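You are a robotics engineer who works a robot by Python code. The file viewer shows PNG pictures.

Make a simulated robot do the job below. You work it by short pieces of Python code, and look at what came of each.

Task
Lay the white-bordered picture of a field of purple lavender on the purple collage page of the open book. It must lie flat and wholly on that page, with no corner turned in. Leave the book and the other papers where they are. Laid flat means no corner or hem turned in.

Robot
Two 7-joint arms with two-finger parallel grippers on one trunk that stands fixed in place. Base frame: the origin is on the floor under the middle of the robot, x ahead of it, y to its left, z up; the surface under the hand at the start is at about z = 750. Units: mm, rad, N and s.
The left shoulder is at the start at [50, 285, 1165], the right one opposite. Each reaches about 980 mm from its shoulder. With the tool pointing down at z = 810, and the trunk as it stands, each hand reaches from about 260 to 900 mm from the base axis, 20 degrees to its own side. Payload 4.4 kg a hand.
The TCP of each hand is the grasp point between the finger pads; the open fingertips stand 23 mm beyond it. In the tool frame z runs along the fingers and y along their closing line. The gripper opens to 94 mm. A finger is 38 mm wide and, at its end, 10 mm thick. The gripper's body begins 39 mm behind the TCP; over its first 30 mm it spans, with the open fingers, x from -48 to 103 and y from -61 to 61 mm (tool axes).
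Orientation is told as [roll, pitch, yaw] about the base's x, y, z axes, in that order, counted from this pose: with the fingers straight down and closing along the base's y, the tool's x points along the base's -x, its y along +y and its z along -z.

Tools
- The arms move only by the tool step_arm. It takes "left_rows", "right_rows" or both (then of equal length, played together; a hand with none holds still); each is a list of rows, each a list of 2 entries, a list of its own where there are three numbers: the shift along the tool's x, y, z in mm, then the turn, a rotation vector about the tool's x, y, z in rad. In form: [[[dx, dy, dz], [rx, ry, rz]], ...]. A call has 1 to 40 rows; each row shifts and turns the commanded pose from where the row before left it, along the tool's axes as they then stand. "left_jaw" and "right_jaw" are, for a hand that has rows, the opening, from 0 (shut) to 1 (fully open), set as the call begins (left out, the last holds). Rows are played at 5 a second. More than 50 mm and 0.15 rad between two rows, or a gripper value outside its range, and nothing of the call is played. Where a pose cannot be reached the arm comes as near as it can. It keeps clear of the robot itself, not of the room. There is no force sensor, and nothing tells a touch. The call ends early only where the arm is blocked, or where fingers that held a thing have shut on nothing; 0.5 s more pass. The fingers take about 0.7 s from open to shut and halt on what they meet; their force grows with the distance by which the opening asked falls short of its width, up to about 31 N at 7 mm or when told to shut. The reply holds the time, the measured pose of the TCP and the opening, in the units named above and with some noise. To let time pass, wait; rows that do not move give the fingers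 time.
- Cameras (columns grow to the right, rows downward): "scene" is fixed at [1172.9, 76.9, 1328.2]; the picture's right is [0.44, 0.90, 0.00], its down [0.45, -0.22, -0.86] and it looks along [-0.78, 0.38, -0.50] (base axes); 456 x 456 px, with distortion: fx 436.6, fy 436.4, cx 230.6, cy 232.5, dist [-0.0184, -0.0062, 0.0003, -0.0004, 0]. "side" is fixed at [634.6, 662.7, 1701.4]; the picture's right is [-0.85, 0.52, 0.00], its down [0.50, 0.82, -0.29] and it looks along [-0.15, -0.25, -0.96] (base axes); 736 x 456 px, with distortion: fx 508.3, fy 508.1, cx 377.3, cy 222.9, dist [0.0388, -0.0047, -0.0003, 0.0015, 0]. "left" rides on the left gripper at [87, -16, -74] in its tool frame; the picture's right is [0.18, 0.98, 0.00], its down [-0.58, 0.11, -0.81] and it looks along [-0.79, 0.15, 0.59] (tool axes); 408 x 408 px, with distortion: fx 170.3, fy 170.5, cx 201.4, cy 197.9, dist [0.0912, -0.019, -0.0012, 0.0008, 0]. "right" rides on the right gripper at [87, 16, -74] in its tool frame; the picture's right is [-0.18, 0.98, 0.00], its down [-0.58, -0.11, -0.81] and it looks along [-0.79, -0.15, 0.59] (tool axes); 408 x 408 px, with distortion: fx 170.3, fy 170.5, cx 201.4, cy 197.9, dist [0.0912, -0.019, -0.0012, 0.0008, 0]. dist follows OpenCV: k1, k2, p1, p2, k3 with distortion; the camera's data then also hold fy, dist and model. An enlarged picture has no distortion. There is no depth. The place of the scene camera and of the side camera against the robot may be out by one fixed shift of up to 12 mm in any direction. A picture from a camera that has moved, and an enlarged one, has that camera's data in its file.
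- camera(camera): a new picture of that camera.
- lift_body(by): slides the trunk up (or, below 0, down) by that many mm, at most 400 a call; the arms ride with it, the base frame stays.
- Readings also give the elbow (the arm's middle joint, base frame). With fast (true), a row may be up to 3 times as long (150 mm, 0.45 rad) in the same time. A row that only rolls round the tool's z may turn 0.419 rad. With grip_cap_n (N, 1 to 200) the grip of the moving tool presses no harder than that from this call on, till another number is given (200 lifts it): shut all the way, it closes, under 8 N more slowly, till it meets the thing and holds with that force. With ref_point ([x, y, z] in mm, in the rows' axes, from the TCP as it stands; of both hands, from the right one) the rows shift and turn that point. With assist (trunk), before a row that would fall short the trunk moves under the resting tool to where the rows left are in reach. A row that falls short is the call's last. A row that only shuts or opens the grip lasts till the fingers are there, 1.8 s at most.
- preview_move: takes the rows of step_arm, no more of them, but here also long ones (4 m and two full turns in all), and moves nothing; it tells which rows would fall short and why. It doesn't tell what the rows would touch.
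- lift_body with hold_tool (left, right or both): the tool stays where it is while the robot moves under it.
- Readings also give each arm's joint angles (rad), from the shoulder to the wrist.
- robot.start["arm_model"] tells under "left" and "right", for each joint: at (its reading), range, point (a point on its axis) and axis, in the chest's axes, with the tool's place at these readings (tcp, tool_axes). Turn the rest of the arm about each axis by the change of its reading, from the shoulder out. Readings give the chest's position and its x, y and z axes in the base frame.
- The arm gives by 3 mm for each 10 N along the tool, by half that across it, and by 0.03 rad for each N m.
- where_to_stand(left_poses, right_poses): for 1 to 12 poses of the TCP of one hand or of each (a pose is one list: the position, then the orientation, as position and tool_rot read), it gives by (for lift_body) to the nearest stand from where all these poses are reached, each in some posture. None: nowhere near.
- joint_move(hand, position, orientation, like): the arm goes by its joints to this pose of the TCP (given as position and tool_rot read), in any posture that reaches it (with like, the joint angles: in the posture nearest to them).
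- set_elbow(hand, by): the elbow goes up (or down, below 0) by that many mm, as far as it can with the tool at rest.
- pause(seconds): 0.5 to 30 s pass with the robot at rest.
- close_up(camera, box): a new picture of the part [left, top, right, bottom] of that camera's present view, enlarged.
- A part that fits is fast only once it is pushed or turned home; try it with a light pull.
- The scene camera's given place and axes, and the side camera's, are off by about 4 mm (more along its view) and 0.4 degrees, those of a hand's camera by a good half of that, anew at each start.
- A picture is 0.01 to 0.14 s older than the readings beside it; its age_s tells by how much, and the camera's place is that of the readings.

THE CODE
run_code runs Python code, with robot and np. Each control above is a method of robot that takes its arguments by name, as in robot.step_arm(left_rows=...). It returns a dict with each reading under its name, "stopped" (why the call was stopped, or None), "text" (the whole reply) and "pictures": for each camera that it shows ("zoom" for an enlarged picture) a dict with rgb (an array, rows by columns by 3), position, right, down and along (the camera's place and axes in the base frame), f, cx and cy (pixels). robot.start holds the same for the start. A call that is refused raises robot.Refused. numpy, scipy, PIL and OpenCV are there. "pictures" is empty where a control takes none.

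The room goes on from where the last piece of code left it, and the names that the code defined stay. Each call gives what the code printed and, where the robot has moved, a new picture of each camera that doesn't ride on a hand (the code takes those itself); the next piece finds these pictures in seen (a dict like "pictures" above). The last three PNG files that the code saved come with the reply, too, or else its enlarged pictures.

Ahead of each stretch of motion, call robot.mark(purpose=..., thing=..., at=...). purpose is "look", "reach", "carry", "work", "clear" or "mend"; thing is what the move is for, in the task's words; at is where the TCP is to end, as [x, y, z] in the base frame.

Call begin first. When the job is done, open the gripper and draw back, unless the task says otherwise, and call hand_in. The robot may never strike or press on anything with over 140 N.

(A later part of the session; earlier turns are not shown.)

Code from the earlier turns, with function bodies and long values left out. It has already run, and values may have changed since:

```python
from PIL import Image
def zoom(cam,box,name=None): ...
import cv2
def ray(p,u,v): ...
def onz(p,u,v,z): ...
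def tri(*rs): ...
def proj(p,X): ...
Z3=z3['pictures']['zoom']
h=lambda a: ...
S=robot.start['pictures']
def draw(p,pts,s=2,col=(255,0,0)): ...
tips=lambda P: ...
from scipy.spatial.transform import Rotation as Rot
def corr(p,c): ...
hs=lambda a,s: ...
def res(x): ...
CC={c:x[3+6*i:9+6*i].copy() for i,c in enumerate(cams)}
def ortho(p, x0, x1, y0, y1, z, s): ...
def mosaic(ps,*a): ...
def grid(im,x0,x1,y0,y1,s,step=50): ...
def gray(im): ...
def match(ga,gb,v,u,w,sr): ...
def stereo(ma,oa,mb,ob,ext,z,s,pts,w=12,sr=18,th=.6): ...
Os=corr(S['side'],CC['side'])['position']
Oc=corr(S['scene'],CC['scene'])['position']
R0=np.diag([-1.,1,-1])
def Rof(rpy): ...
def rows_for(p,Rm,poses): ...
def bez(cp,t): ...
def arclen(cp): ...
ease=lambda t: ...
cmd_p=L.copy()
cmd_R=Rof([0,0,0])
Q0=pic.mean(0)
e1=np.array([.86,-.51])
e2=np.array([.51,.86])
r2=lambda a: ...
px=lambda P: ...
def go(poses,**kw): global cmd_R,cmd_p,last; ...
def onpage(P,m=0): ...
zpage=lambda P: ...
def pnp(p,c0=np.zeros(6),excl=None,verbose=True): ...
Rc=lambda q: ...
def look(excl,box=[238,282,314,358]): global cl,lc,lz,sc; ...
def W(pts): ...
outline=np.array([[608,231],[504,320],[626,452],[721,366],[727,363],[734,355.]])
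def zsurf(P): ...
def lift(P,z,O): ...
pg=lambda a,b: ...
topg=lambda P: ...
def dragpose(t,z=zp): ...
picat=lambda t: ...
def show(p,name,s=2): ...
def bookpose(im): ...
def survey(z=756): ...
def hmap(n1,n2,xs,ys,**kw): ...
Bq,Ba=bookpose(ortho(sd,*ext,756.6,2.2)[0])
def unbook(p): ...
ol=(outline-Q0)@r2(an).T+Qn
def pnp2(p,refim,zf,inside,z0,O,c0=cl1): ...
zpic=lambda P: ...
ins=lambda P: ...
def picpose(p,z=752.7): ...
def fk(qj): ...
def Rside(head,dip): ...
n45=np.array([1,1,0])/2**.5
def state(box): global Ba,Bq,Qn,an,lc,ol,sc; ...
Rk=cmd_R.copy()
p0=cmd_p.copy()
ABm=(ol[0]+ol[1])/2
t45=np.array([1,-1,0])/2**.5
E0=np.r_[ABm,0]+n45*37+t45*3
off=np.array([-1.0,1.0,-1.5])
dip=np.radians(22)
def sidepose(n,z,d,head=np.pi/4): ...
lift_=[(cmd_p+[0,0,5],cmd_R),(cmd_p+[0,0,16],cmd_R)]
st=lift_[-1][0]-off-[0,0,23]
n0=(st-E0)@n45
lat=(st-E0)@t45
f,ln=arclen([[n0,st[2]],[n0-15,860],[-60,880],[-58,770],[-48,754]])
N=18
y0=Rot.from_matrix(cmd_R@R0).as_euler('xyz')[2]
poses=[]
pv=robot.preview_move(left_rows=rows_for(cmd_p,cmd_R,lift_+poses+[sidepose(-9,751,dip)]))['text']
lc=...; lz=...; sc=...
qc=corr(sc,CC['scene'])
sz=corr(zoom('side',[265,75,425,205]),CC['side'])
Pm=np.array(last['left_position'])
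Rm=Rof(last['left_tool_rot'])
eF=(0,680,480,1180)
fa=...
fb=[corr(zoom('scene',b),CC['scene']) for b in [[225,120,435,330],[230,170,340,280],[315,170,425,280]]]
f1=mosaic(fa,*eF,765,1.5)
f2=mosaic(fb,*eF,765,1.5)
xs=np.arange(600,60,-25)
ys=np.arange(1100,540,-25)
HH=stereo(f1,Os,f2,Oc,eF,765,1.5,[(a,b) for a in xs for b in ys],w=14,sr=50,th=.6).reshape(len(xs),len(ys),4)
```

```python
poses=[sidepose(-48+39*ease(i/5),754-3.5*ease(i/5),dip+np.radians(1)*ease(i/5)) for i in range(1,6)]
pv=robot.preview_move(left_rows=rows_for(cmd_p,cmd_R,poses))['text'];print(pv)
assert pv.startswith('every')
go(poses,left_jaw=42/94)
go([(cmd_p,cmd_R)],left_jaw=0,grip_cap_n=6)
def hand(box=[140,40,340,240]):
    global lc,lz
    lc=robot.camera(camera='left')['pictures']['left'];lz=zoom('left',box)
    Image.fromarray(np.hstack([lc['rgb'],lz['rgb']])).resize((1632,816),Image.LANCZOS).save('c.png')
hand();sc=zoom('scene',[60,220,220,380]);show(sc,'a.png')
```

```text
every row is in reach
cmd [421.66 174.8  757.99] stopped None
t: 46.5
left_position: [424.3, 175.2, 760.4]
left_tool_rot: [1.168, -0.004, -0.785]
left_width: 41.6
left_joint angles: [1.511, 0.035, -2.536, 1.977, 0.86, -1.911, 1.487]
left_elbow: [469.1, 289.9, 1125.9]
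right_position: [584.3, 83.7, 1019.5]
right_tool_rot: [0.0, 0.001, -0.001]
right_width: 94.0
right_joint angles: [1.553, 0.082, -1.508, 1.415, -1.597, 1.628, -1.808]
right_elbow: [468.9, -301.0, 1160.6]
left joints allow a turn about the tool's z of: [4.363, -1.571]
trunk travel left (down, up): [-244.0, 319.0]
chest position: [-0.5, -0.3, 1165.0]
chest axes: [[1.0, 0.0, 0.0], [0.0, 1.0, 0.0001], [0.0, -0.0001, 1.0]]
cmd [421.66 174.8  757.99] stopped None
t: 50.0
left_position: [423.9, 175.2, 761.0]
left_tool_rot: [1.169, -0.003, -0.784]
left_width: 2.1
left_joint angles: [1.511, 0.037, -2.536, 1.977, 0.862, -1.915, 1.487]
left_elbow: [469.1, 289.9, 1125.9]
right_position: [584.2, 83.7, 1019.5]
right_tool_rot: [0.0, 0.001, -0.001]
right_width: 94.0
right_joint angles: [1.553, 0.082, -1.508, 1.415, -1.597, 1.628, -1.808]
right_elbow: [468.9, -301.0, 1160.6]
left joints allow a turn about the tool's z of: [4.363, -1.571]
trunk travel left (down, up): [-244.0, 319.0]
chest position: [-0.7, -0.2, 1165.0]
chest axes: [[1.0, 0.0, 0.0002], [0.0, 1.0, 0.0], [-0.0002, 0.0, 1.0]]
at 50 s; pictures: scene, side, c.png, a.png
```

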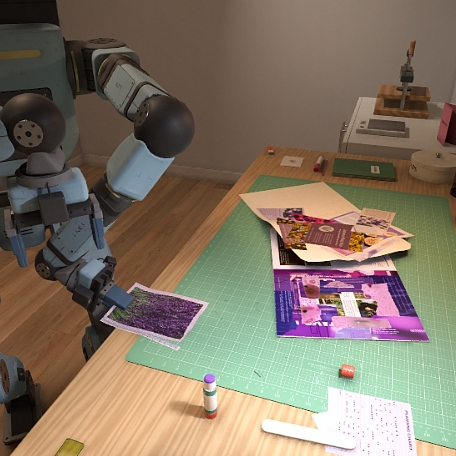

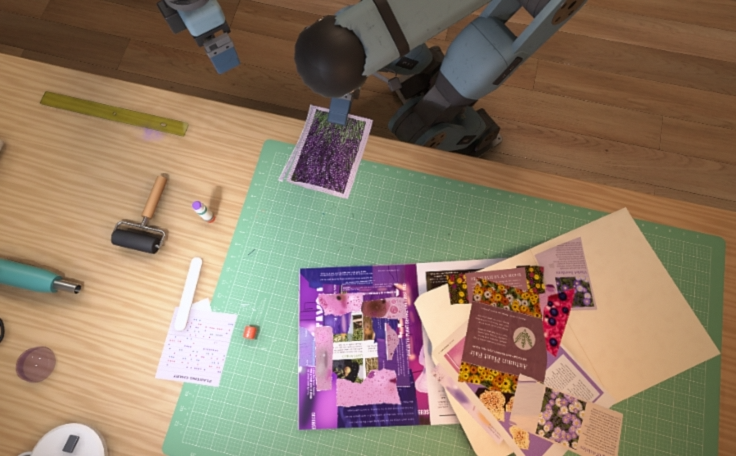

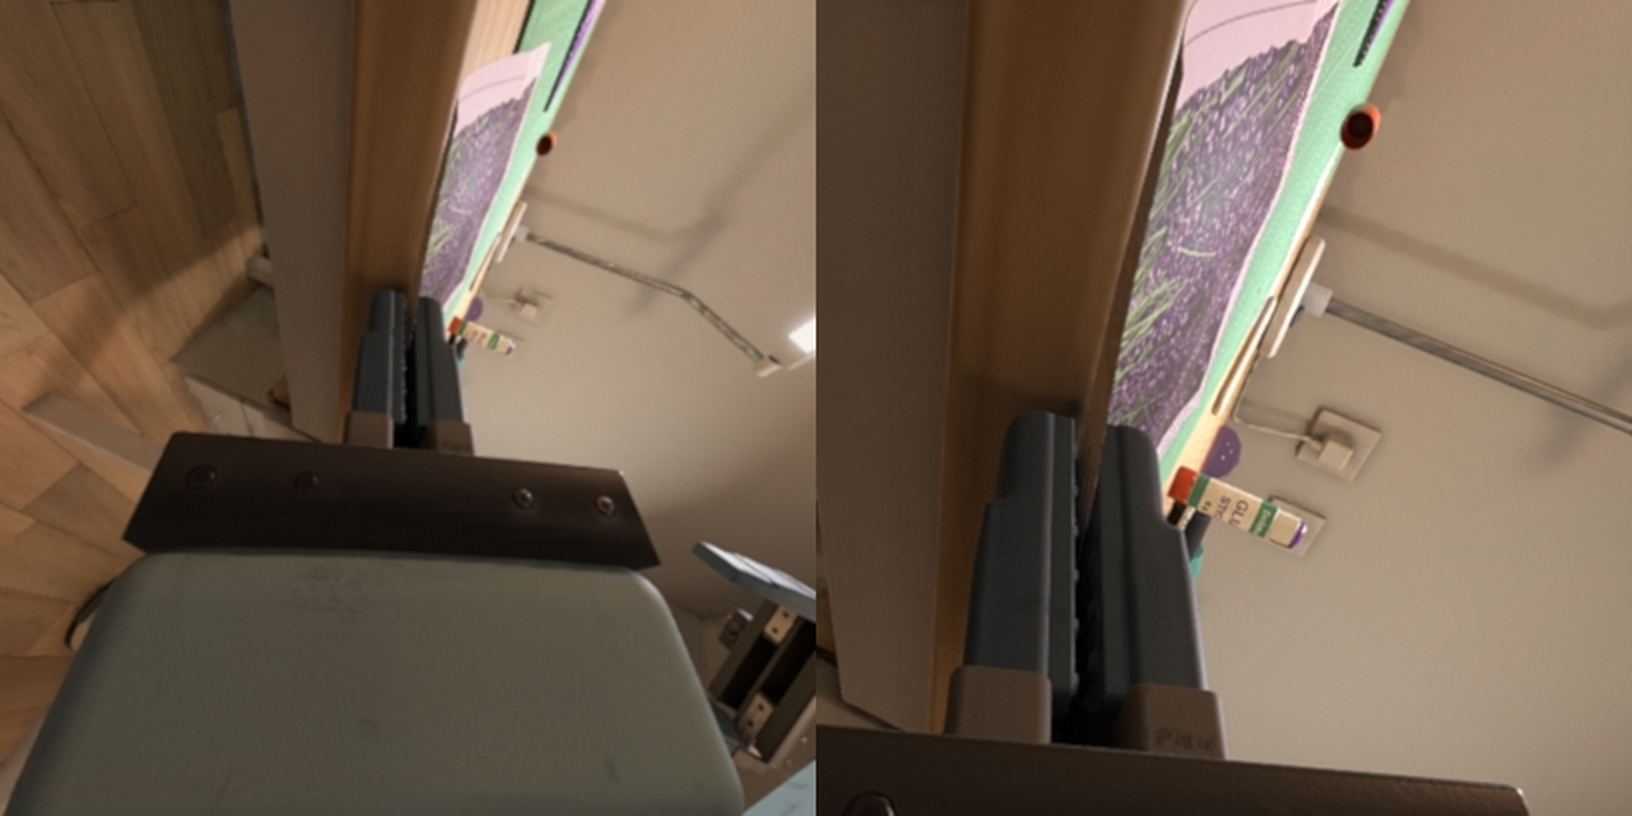

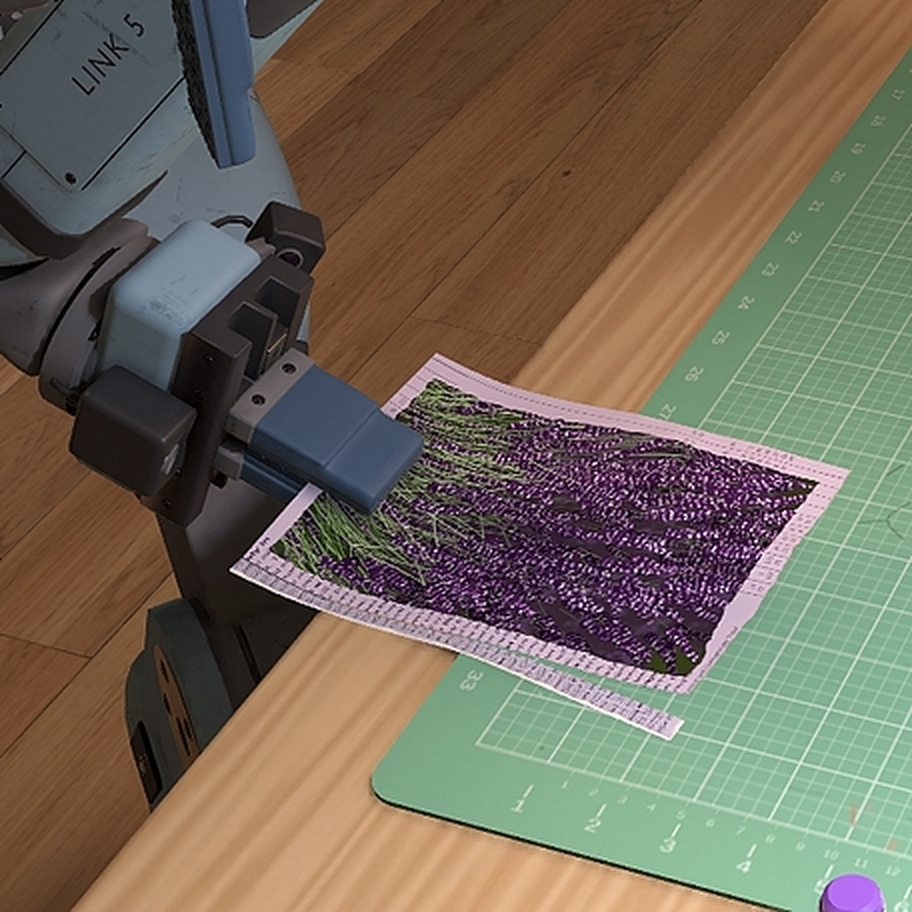

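```python
E1=r2(Ba)@e1;E2=r2(Ba)@e2;E1/=np.linalg.norm(E1);E2/=np.linalg.norm(E2);headP=np.arctan2(E2[1],E2[0]);Bc=Bq.copy()
def tippose(P,head,d):
    Rg=Rside(head,d);return (np.array(P,float)-23*Rg[:,2]+off,Rg)
tip0=cmd_p-off+23*cmd_R[:,2];d0=dip+np.radians(1);d1=np.radians(55)
tipH=np.r_[Bc+68*E2,925]
f,ln=arclen([tip0,tip0+[5,8,150],[470,290,975],[620,570,945],tipH]);N=24
poses=[]
for i in range(1,N+1):
    s=ease(i/N);poses.append(tippose(f(s),np.pi/4+(headP-np.pi/4)*ease(np.clip((s-.2)/.7,0,1)),d0+(d1-d0)*min(1,s/.45)))
print(ln,np.array([f(ease(i/N)) for i in range(1,N+1)]).round())
pv=robot.preview_move(left_rows=rows_for(cmd_p,cmd_R,poses+[tippose(np.r_[Bc-54*E2,778],headP,d1),tippose(np.r_[Bc-120*E2,785],headP,d1)]))['text'];print(pv)
assert pv.startswith('every')
robot.mark(purpose='carry',thing='picture of a field of purple lavender',at=[float(v) for v in tippose(np.r_[Bc-54*E2,778],headP,d1)[0]])
go(poses)
hand([100,0,300,200]);sc=zoom('scene',[250,140,456,346]);show(sc,'a.png')
sz=zoom('side',[215,250,495,456]);show(sz,'b.png')
```

```text
616.0816965441819 [[438. 189. 753.]
 [438. 189. 761.]
 [439. 191. 774.]
 [440. 194. 791.]
 [442. 200. 813.]
 [446. 210. 837.]
 [453. 226. 862.]
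 [462. 248. 885.]
 [475. 276. 904.]
 [489. 308. 919.]
 [505. 342. 929.]
 [522. 378. 936.]
 [540. 414. 941.]
 [557. 450. 943.]
 [574. 484. 943.]
 [590. 516. 942.]
 [605. 546. 940.]
 [619. 573. 938.]
 [631. 597. 935.]
 [640. 616. 932.]
 [648. 632. 929.]
 [654. 644. 927.]
 [657. 651. 926.]
 [658. 653. 925.]]
every row is in reach
cmd [650.64 642.55 942.34] stopped None
t: 55.0
left_position: [653.3, 643.3, 942.4]
left_tool_rot: [0.608, 0.002, -0.514]
left_width: 1.6
left_joint angles: [1.806, 1.138, -2.115, 1.496, 1.054, -1.196, 0.023]
left_elbow: [239.7, 659.0, 1200.8]
right_position: [584.3, 83.7, 1019.5]
right_tool_rot: [0.0, 0.001, -0.001]
right_width: 94.0
right_joint angles: [1.555, 0.082, -1.508, 1.415, -1.597, 1.63, -1.808]
right_elbow: [468.9, -301.0, 1160.6]
left joints allow a turn about the tool's z of: [2.967, -2.967]
trunk travel left (down, up): [-244.0, 319.0]
chest position: [-0.5, -0.2, 1164.2]
chest axes: [[1.0, 0.0, 0.0], [0.0, 1.0, 0.0], [0.0, 0.0, 1.0]]
at 55 s; pictures: scene, side, c.png, a.png, b.png
```

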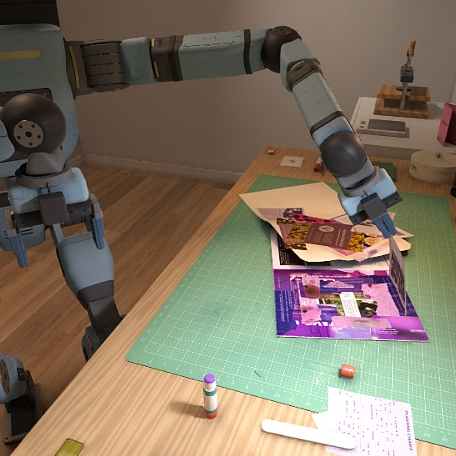

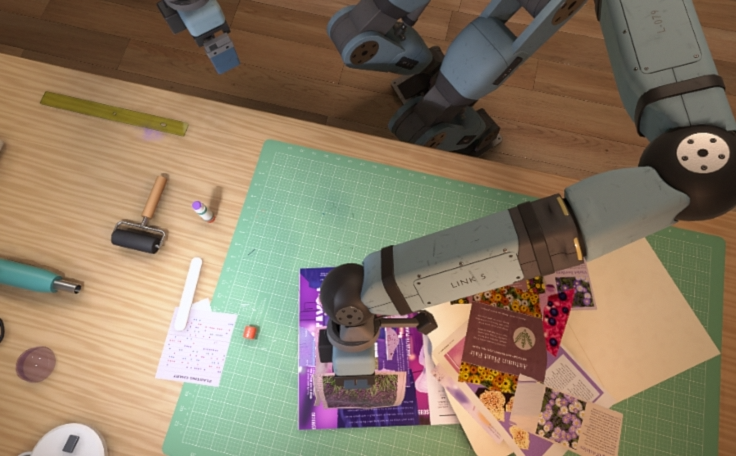

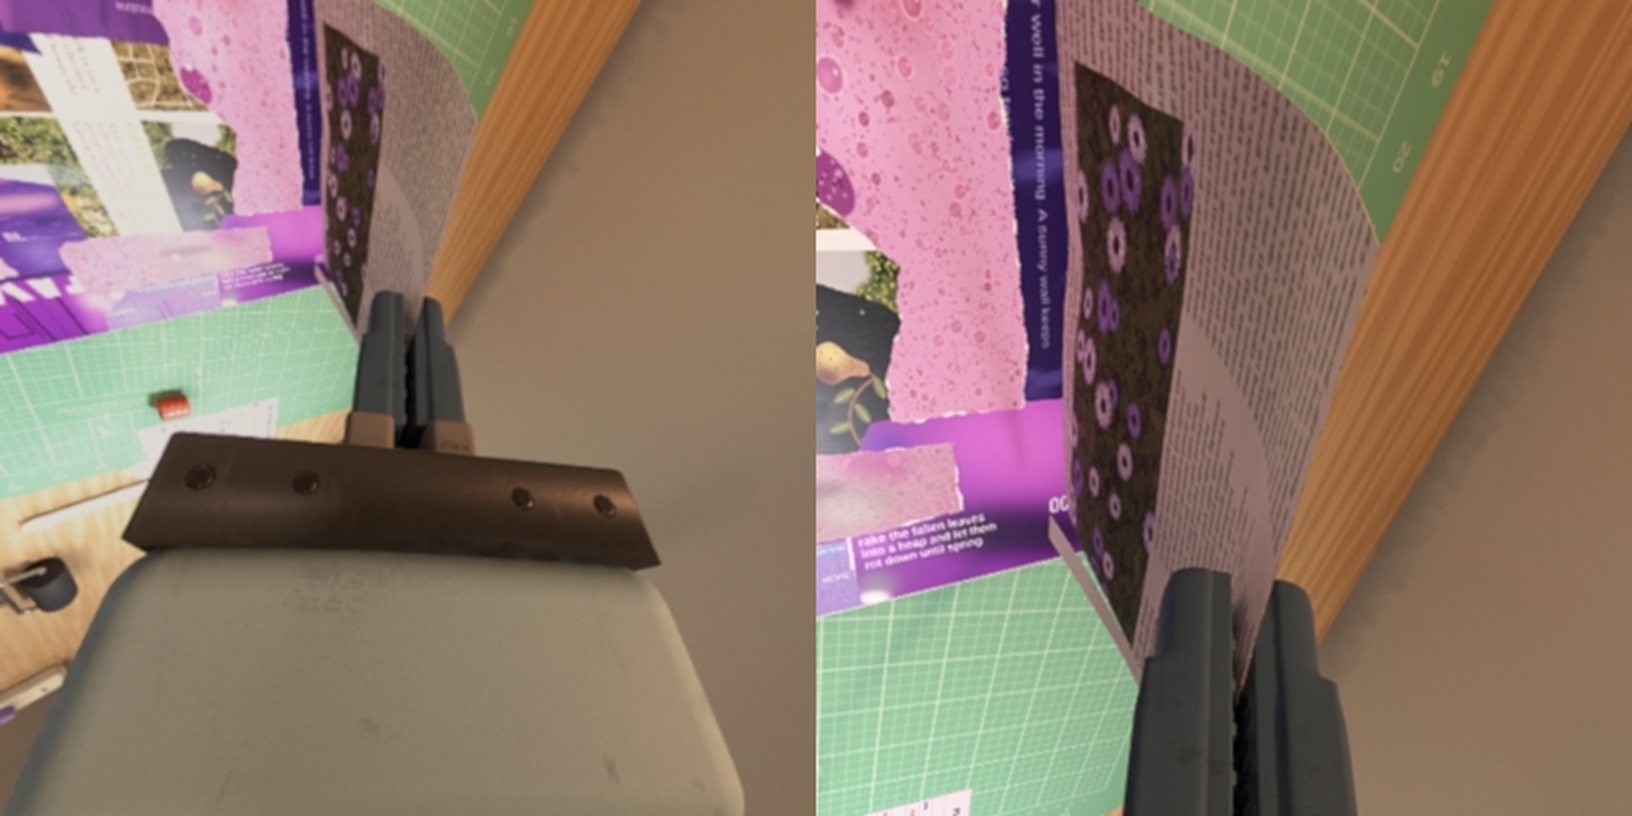

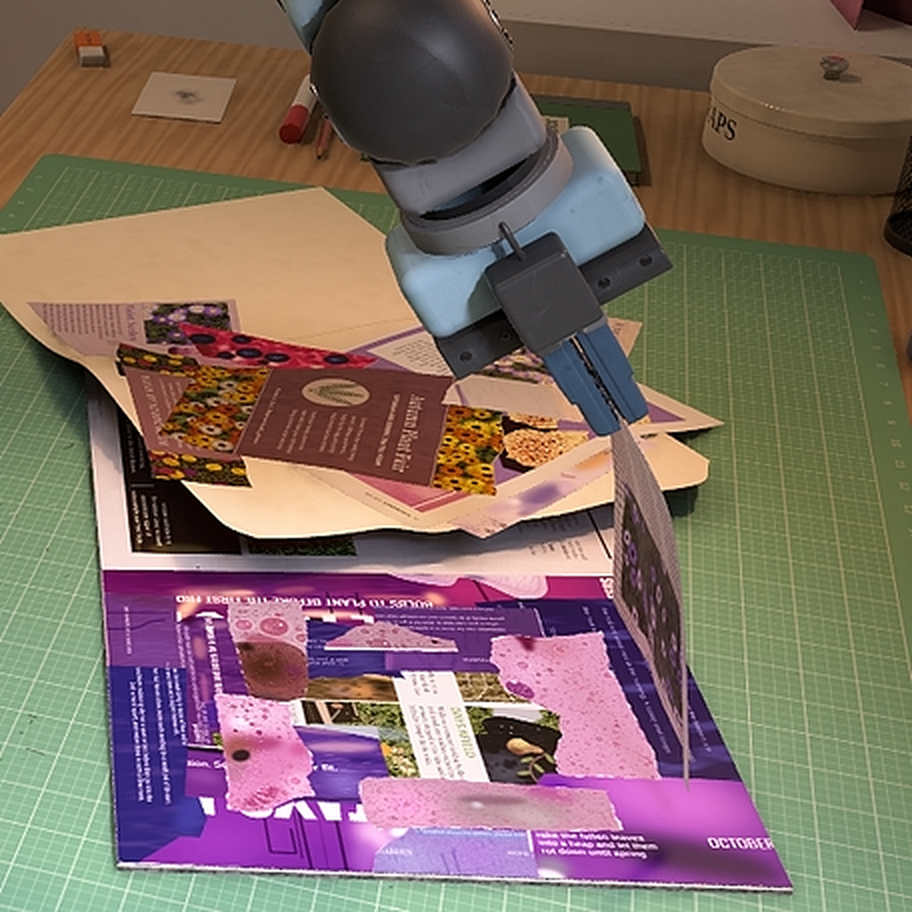

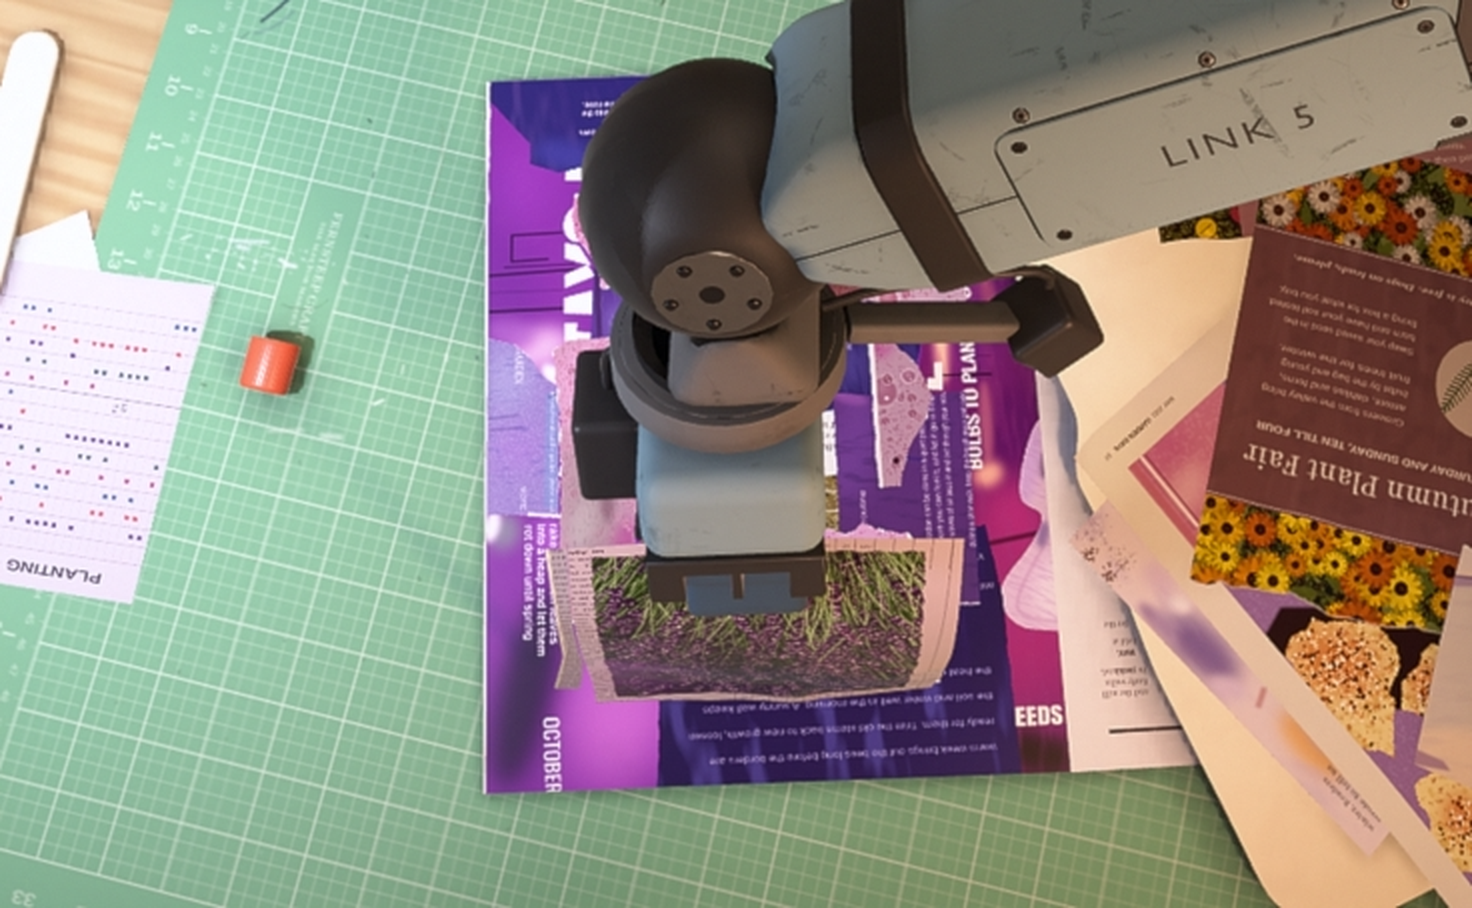

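```python
qc=corr(sc,CC['scene']);qs=corr(sz,CC['side'])
tob=lambda P:np.array([(P[:2]-Bc)@E1,(P[:2]-Bc)@E2,P[2]])
for nm,a,b in(('strip',(687,791),(556,687)),('D',(692,764),(597,701)),('C',(613,600),(915,692))):
    P,e=tri(ray(qc,*h(a)),ray(qs,*h(b)));print(nm,tob(P),e)
Pm=np.array(last['left_position']);Rm=Rof(last['left_tool_rot']);print('finger tip',tob(Pm+23*Rm[:,2]))
import time
def sim(paths,mus,Lb=41.,n=12,Lf=150.,T=4.):
    hh=Lf/n;gg=9810;B=gg*Lb**3;ks=8e6;dt=2e-4;M=len(paths)
    tt=np.linspace(0,1,401);tab=np.array([[p(t) for t in tt] for p in paths])
    def cl_(t):
        u=min(max(t,0),1)*400;i=min(int(u),399);c=tab[:,i]+(tab[:,i+1]-tab[:,i])*(u-i);return c[:,0]+1j*c[:,1],np.exp(-1j*c[:,2])
    p,d=cl_(0);x=p[:,None]+d[:,None]*hh*np.arange(-1,n+1);v=0*x;out=[]
    pre=int(1/dt);K=int(T/dt)
    for k in range(-pre,K+1):
        p,d=cl_(k/K);x[:,0]=p-d*hh;x[:,1]=p
        e=np.diff(x,axis=1);l=abs(e);t_=e/l;F=0*x;fs=ks*(l-hh)*t_
        m=B/hh**2*np.angle(t_[:,1:]/t_[:,:-1]);tq=np.zeros(e.shape);tq[:,1:]-=m;tq[:,:-1]+=m
        fe=tq/l*1j*t_-fs;F[:,1:]+=fe;F[:,:-1]-=fe;F-=1j*gg;F[:,-1]+=.5j*gg
        v=v*(1-15*dt)+F*dt
        Jn=np.maximum(0,-(x.imag+v.imag*dt)/dt);vx=np.sign(v.real)*np.maximum(0,abs(v.real)-mus[:,None]*Jn);v=vx+1j*(v.imag+Jn)
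        x=x+v*dt;v[:,:2]=0
        if k>=0 and k%(K//16)==0:out.append(x.copy())
    return np.array(out)
def mkpath(cp,dips):
    return lambda t:[*bez(cp,ease(t)),np.radians(bez([[d] for d in dips],ease(t))[0])]
cands=[mkpath([[68,166],[60,140],[-30,120],[-54,20]],[55,55,55,55]),
       mkpath([[68,166],[95,135],[-25,115],[-54,20]],[55,110,75,58]),
       mkpath([[68,166],[70,140],[-25,115],[-54,20]],[55,100,75,58])]
mus=np.array([.25,.5,1.0]*3);t0=time.time();O=sim([c for c in cands for _ in range(3)],mus);print(time.time()-t0)
im=np.full((1200,1500,3),255,np.uint8)
for j in range(9):
    for fr in O[:,j]:
        cv2.polylines(im,[np.int32(np.stack([(j%3)*500+200+fr.real*2,(j//3)*400+385-fr.imag*2],1))],False,(0,0,200),1,cv2.LINE_AA)
    print(j,O[0,j,-1],O[-1,j,-1])
Image.fromarray(im).save('a.png')
```

```text
strip [ 79.63 102.9  780.21] [0.25009417357309494, 0.2500941735730447]
D [ 63.82 108.79 782.21] [0.1099997017470659, 0.1099997017469843]
C [-58.81 108.04 782.46] [1.9515351788161512, 1.9515351788163902]
finger tip [  0.55  70.29 923.52]
1.5421724319458008
0 (80.02248045771648+17.14641491355036j) (90.08245609622288-2.2291196666301966e-20j)
1 (80.02248045771648+17.14641491355036j) (89.70048427626186+0j)
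2 (80.02248045771648+17.14641491355036j) (87.81216295549468+5.204170427930426e-21j)
3 (80.02248045771648+17.14641491355036j) (89.87740897026364-9.62964972193618e-35j)
4 (80.02248045771648+17.14641491355036j) (89.43801593747679+4.333342374871281e-34j)
5 (80.02248045771648+17.14641491355036j) (78.70437308245546+2.2204460492503324e-20j)
6 (80.02248045771648+17.14641491355036j) (89.87693952256988-2.602085213964879e-21j)
7 (80.02248045771648+17.14641491355036j) (89.43772129417736+2.6020852139656493e-21j)
8 (80.02248045771648+17.14641491355036j) (70.9662461153661-2.940356291780741e-20j)
at 55 s; pictures: a.png
```

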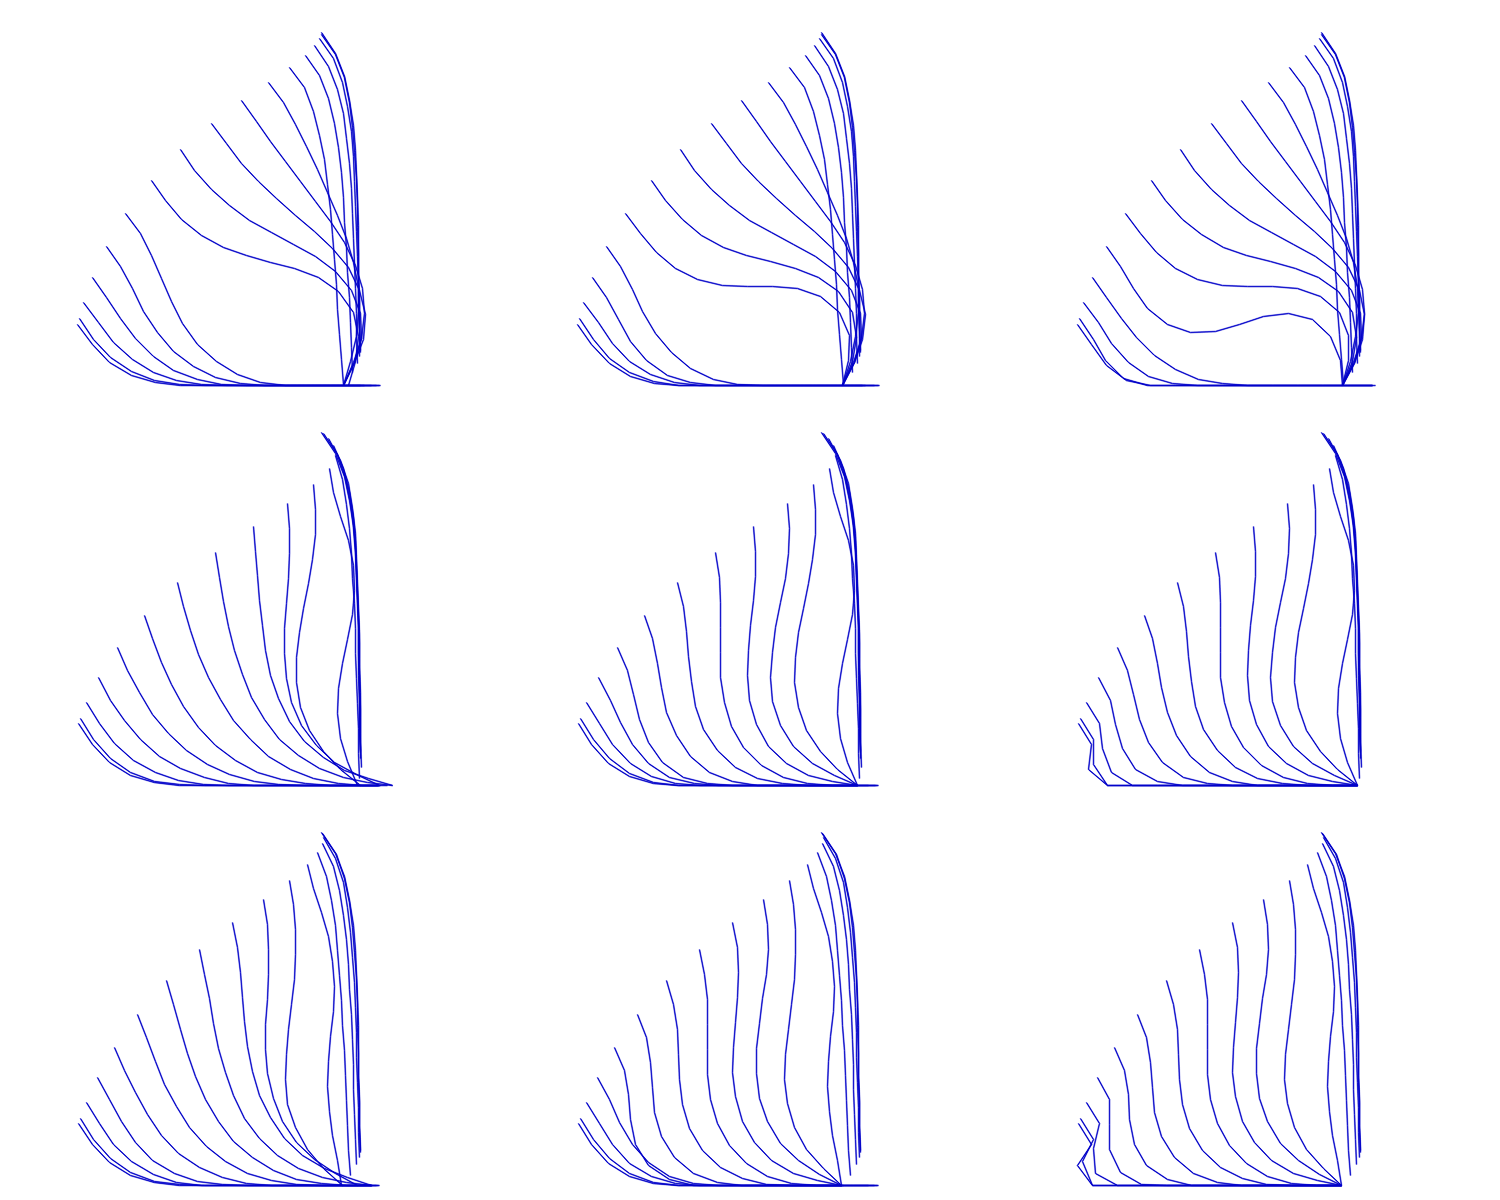

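```python
CP=[[70,166],[70,135],[-45,130],[-55,20]];DP=[55,98,72,58]
cands=[mkpath(CP,DP)]
im=np.full((1200,1500,3),255,np.uint8)
for i,Lb in enumerate((45,65,80)):
    O=sim(cands*3,np.array([.25,.5,1.0]),Lb=Lb,n=10)
    for j in range(3):
        for fr in O[:,j]:
            cv2.polylines(im,[np.int32(np.stack([j*500+200+fr.real*2,i*400+385-fr.imag*2],1))],False,(0,0,200),1,cv2.LINE_AA)
        print(Lb,O[0,j,-1].round(),O[:,j,-1].real.max().round(),O[-1,j,-1].round())
Image.fromarray(im).save('a.png')
```

```text
45 (84+17j) 89.0 (89+0j)
45 (84+17j) 89.0 (89+0j)
45 (84+17j) 84.0 (73-0j)
65 (102+20j) 102.0 (90+0j)
65 (102+20j) 102.0 (89+0j)
65 (102+20j) 102.0 (89-0j)
80 (115+23j) 115.0 (90-0j)
80 (115+23j) 115.0 (89+0j)
80 (115+23j) 115.0 (89+0j)
at 55 s; pictures: a.png
```

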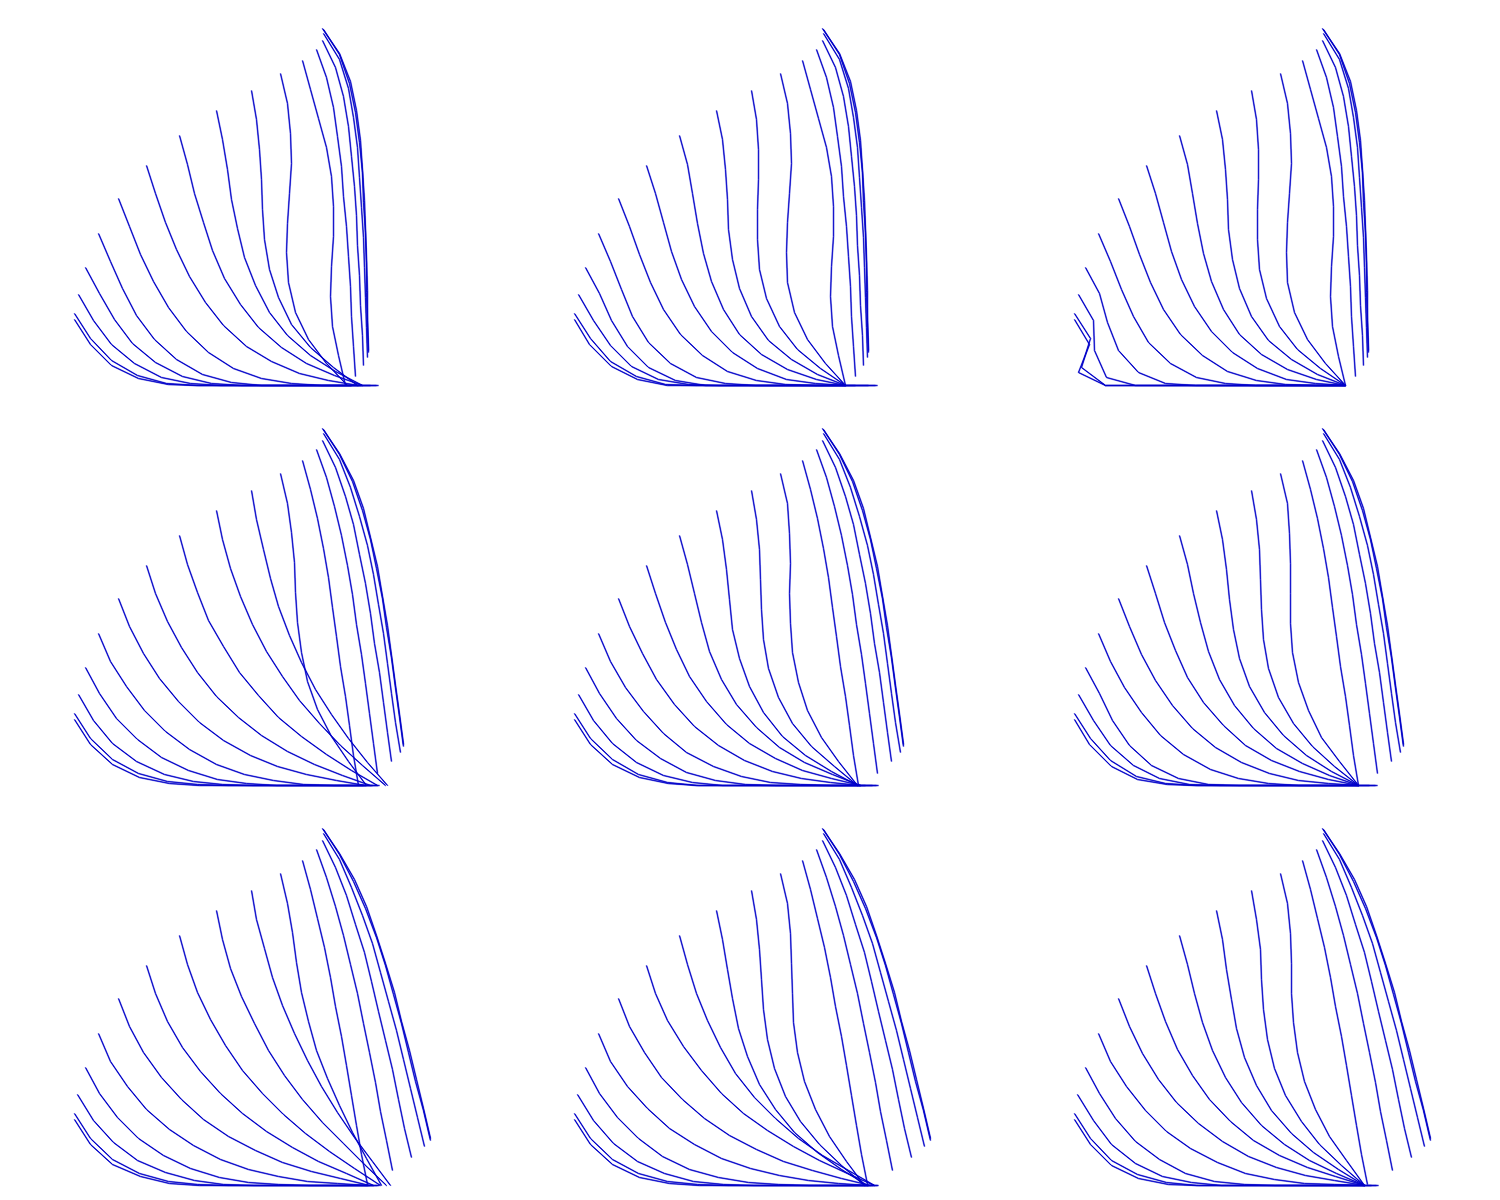

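```python
CP=[[70,166],[80,135],[-45,130],[-57,20]];DP=[55,98,72,55]
def laypose(s):
    a,z=bez(CP,s);d=np.radians(bez([[v] for v in DP],s)[0]);lat=-5*min(1,s/.2)
    return tippose(np.r_[Bc+(a-2)*E2+lat*E1,z+759],headP,d)
p1_=[laypose(.62*ease(i/13)) for i in range(1,14)];p2_=[laypose(.62+.38*ease(i/10)) for i in range(1,11)]
pv=robot.preview_move(left_rows=rows_for(cmd_p,cmd_R,p1_+p2_))['text'];print(pv);assert pv.startswith('every')
go(p1_)
hand([100,0,300,200]);sc=zoom('scene',[250,160,456,366]);show(sc,'a.png')
```

```text
every row is in reach
cmd [611.35 583.05 886.71] stopped None
t: 58.1
left_position: [613.1, 583.9, 886.9]
left_tool_rot: [0.275, -0.001, -0.51]
left_width: 1.6
left_joint angles: [1.726, 1.155, -2.079, 1.553, 1.349, -1.18, -0.035]
left_elbow: [235.7, 661.6, 1184.3]
right_position: [584.3, 83.8, 1019.4]
right_tool_rot: [0.0, 0.001, -0.001]
right_width: 94.0
right_joint angles: [1.553, 0.082, -1.508, 1.415, -1.597, 1.63, -1.808]
right_elbow: [468.9, -301.0, 1160.6]
left joints allow a turn about the tool's z of: [2.967, -2.967]
trunk travel left (down, up): [-244.0, 319.0]
chest position: [-0.4, -0.1, 1164.5]
chest axes: [[1.0, 0.0, -0.0001], [0.0, 1.0, -0.0001], [0.0001, 0.0001, 1.0]]
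at 58 s; pictures: scene, side, c.png, a.png
```

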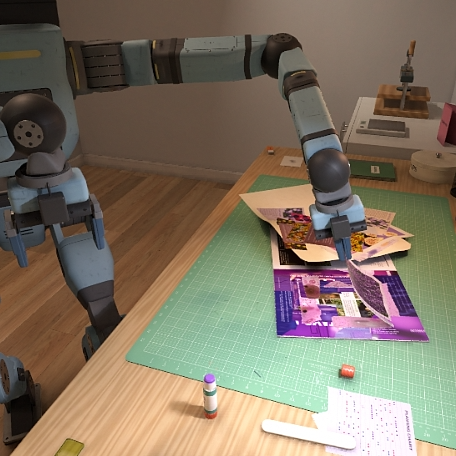

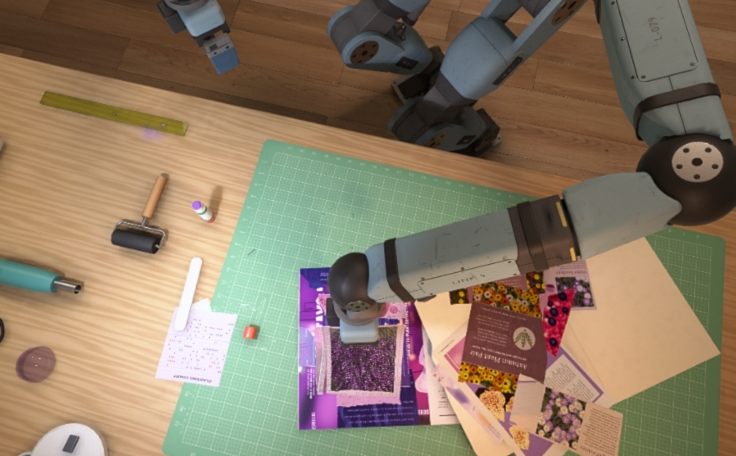

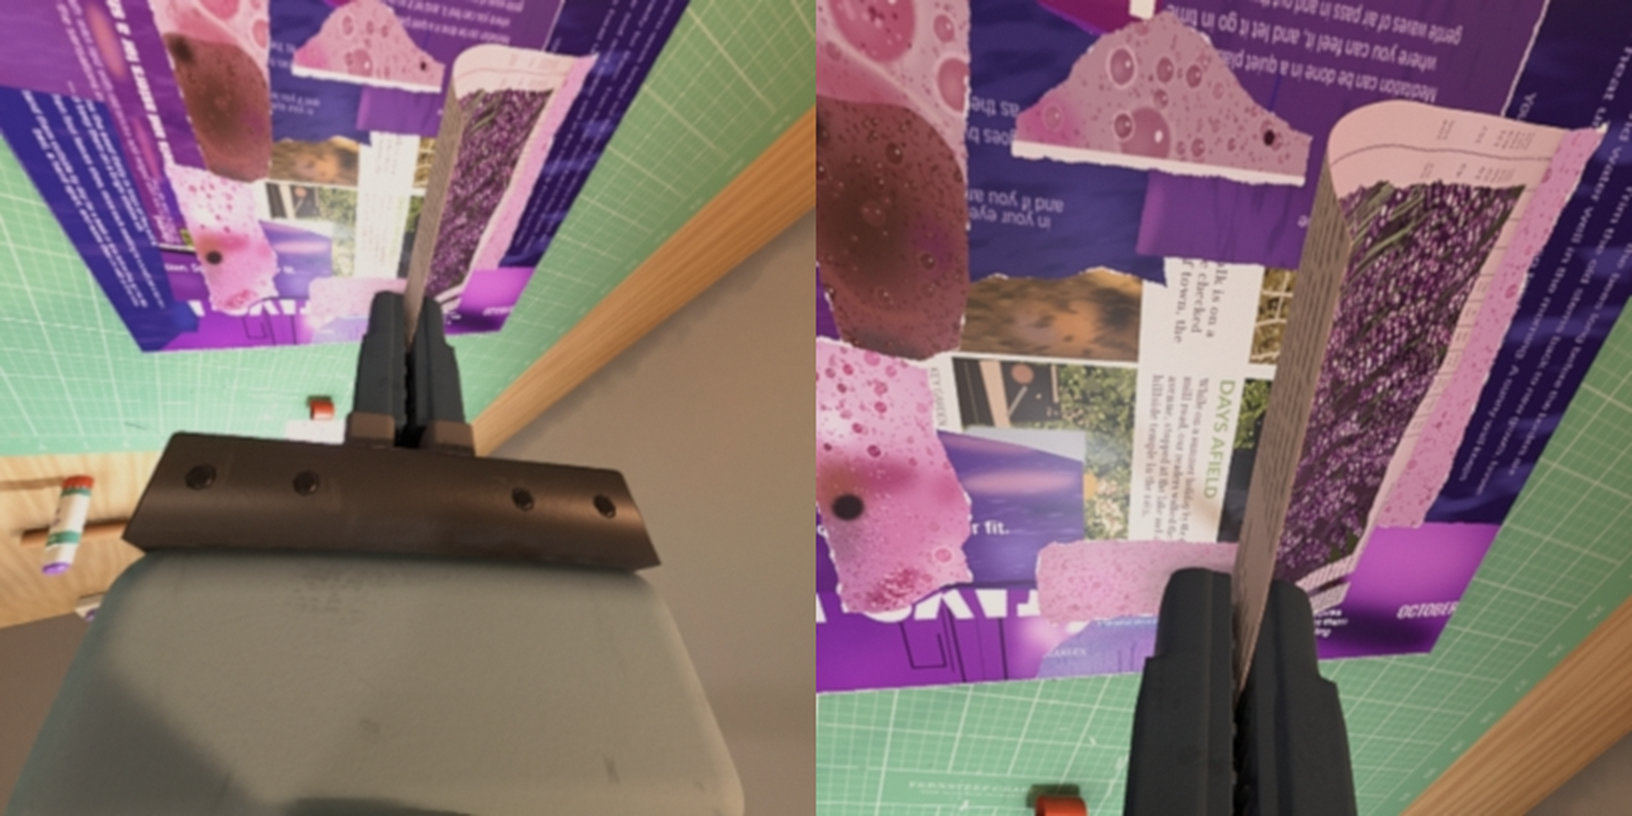

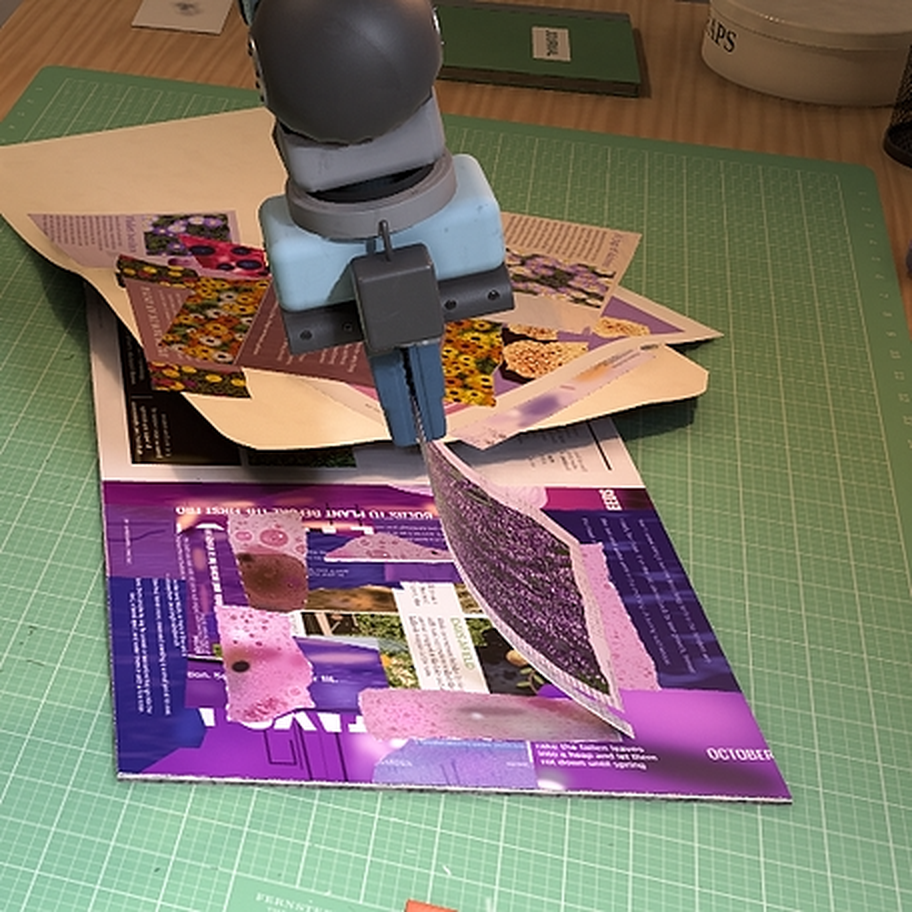

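```python
go(p2_)
hand([100,40,300,240]);sc=zoom('scene',[260,210,440,390]);show(sc,'a.png')
Qn,an,_=picpose(corr(sc,CC['scene']),757);ol=(outline-Q0)@r2(an).T+Qn;print(np.array([tob(np.r_[p,0])[:2] for p in ol]))
Pm=np.array(last['left_position']);Rm=Rof(last['left_tool_rot']);print('finger tip',tob(Pm+23*Rm[:,2]))
```

```text
cmd [583.91 534.38 796.34] stopped None
t: 60.5
left_position: [586.7, 535.0, 797.4]
left_tool_rot: [0.61, -0.002, -0.509]
left_width: 1.6
left_joint angles: [1.55, 1.072, -2.133, 1.707, 0.815, -1.194, 0.469]
left_elbow: [265.7, 643.3, 1150.7]
right_position: [584.3, 83.8, 1019.5]
right_tool_rot: [0.0, 0.001, -0.001]
right_width: 94.0
right_joint angles: [1.555, 0.082, -1.506, 1.415, -1.595, 1.63, -1.808]
right_elbow: [468.9, -301.0, 1160.6]
left joints allow a turn about the tool's z of: [3.491, -2.618]
trunk travel left (down, up): [-244.0, 319.0]
chest position: [-0.3, 0.2, 1163.8]
chest axes: [[1.0, 0.0, -0.0001], [0.0, 1.0, -0.0001], [0.0001, 0.0001, 1.0]]
inl 72 169 centre [617.83 595.27] ang 10.982949376928877 scale 0.9940690835394791
[[ 61.59 -92.02]
 [-75.3  -91.65]
 [-67.94  87.94]
 [ 60.15  84.02]
 [ 66.66  85.63]
 [ 77.17  84.07]]
finger tip [ -4.26 -56.72 778.55]
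at 61 s; pictures: scene, side, c.png, a.png
```

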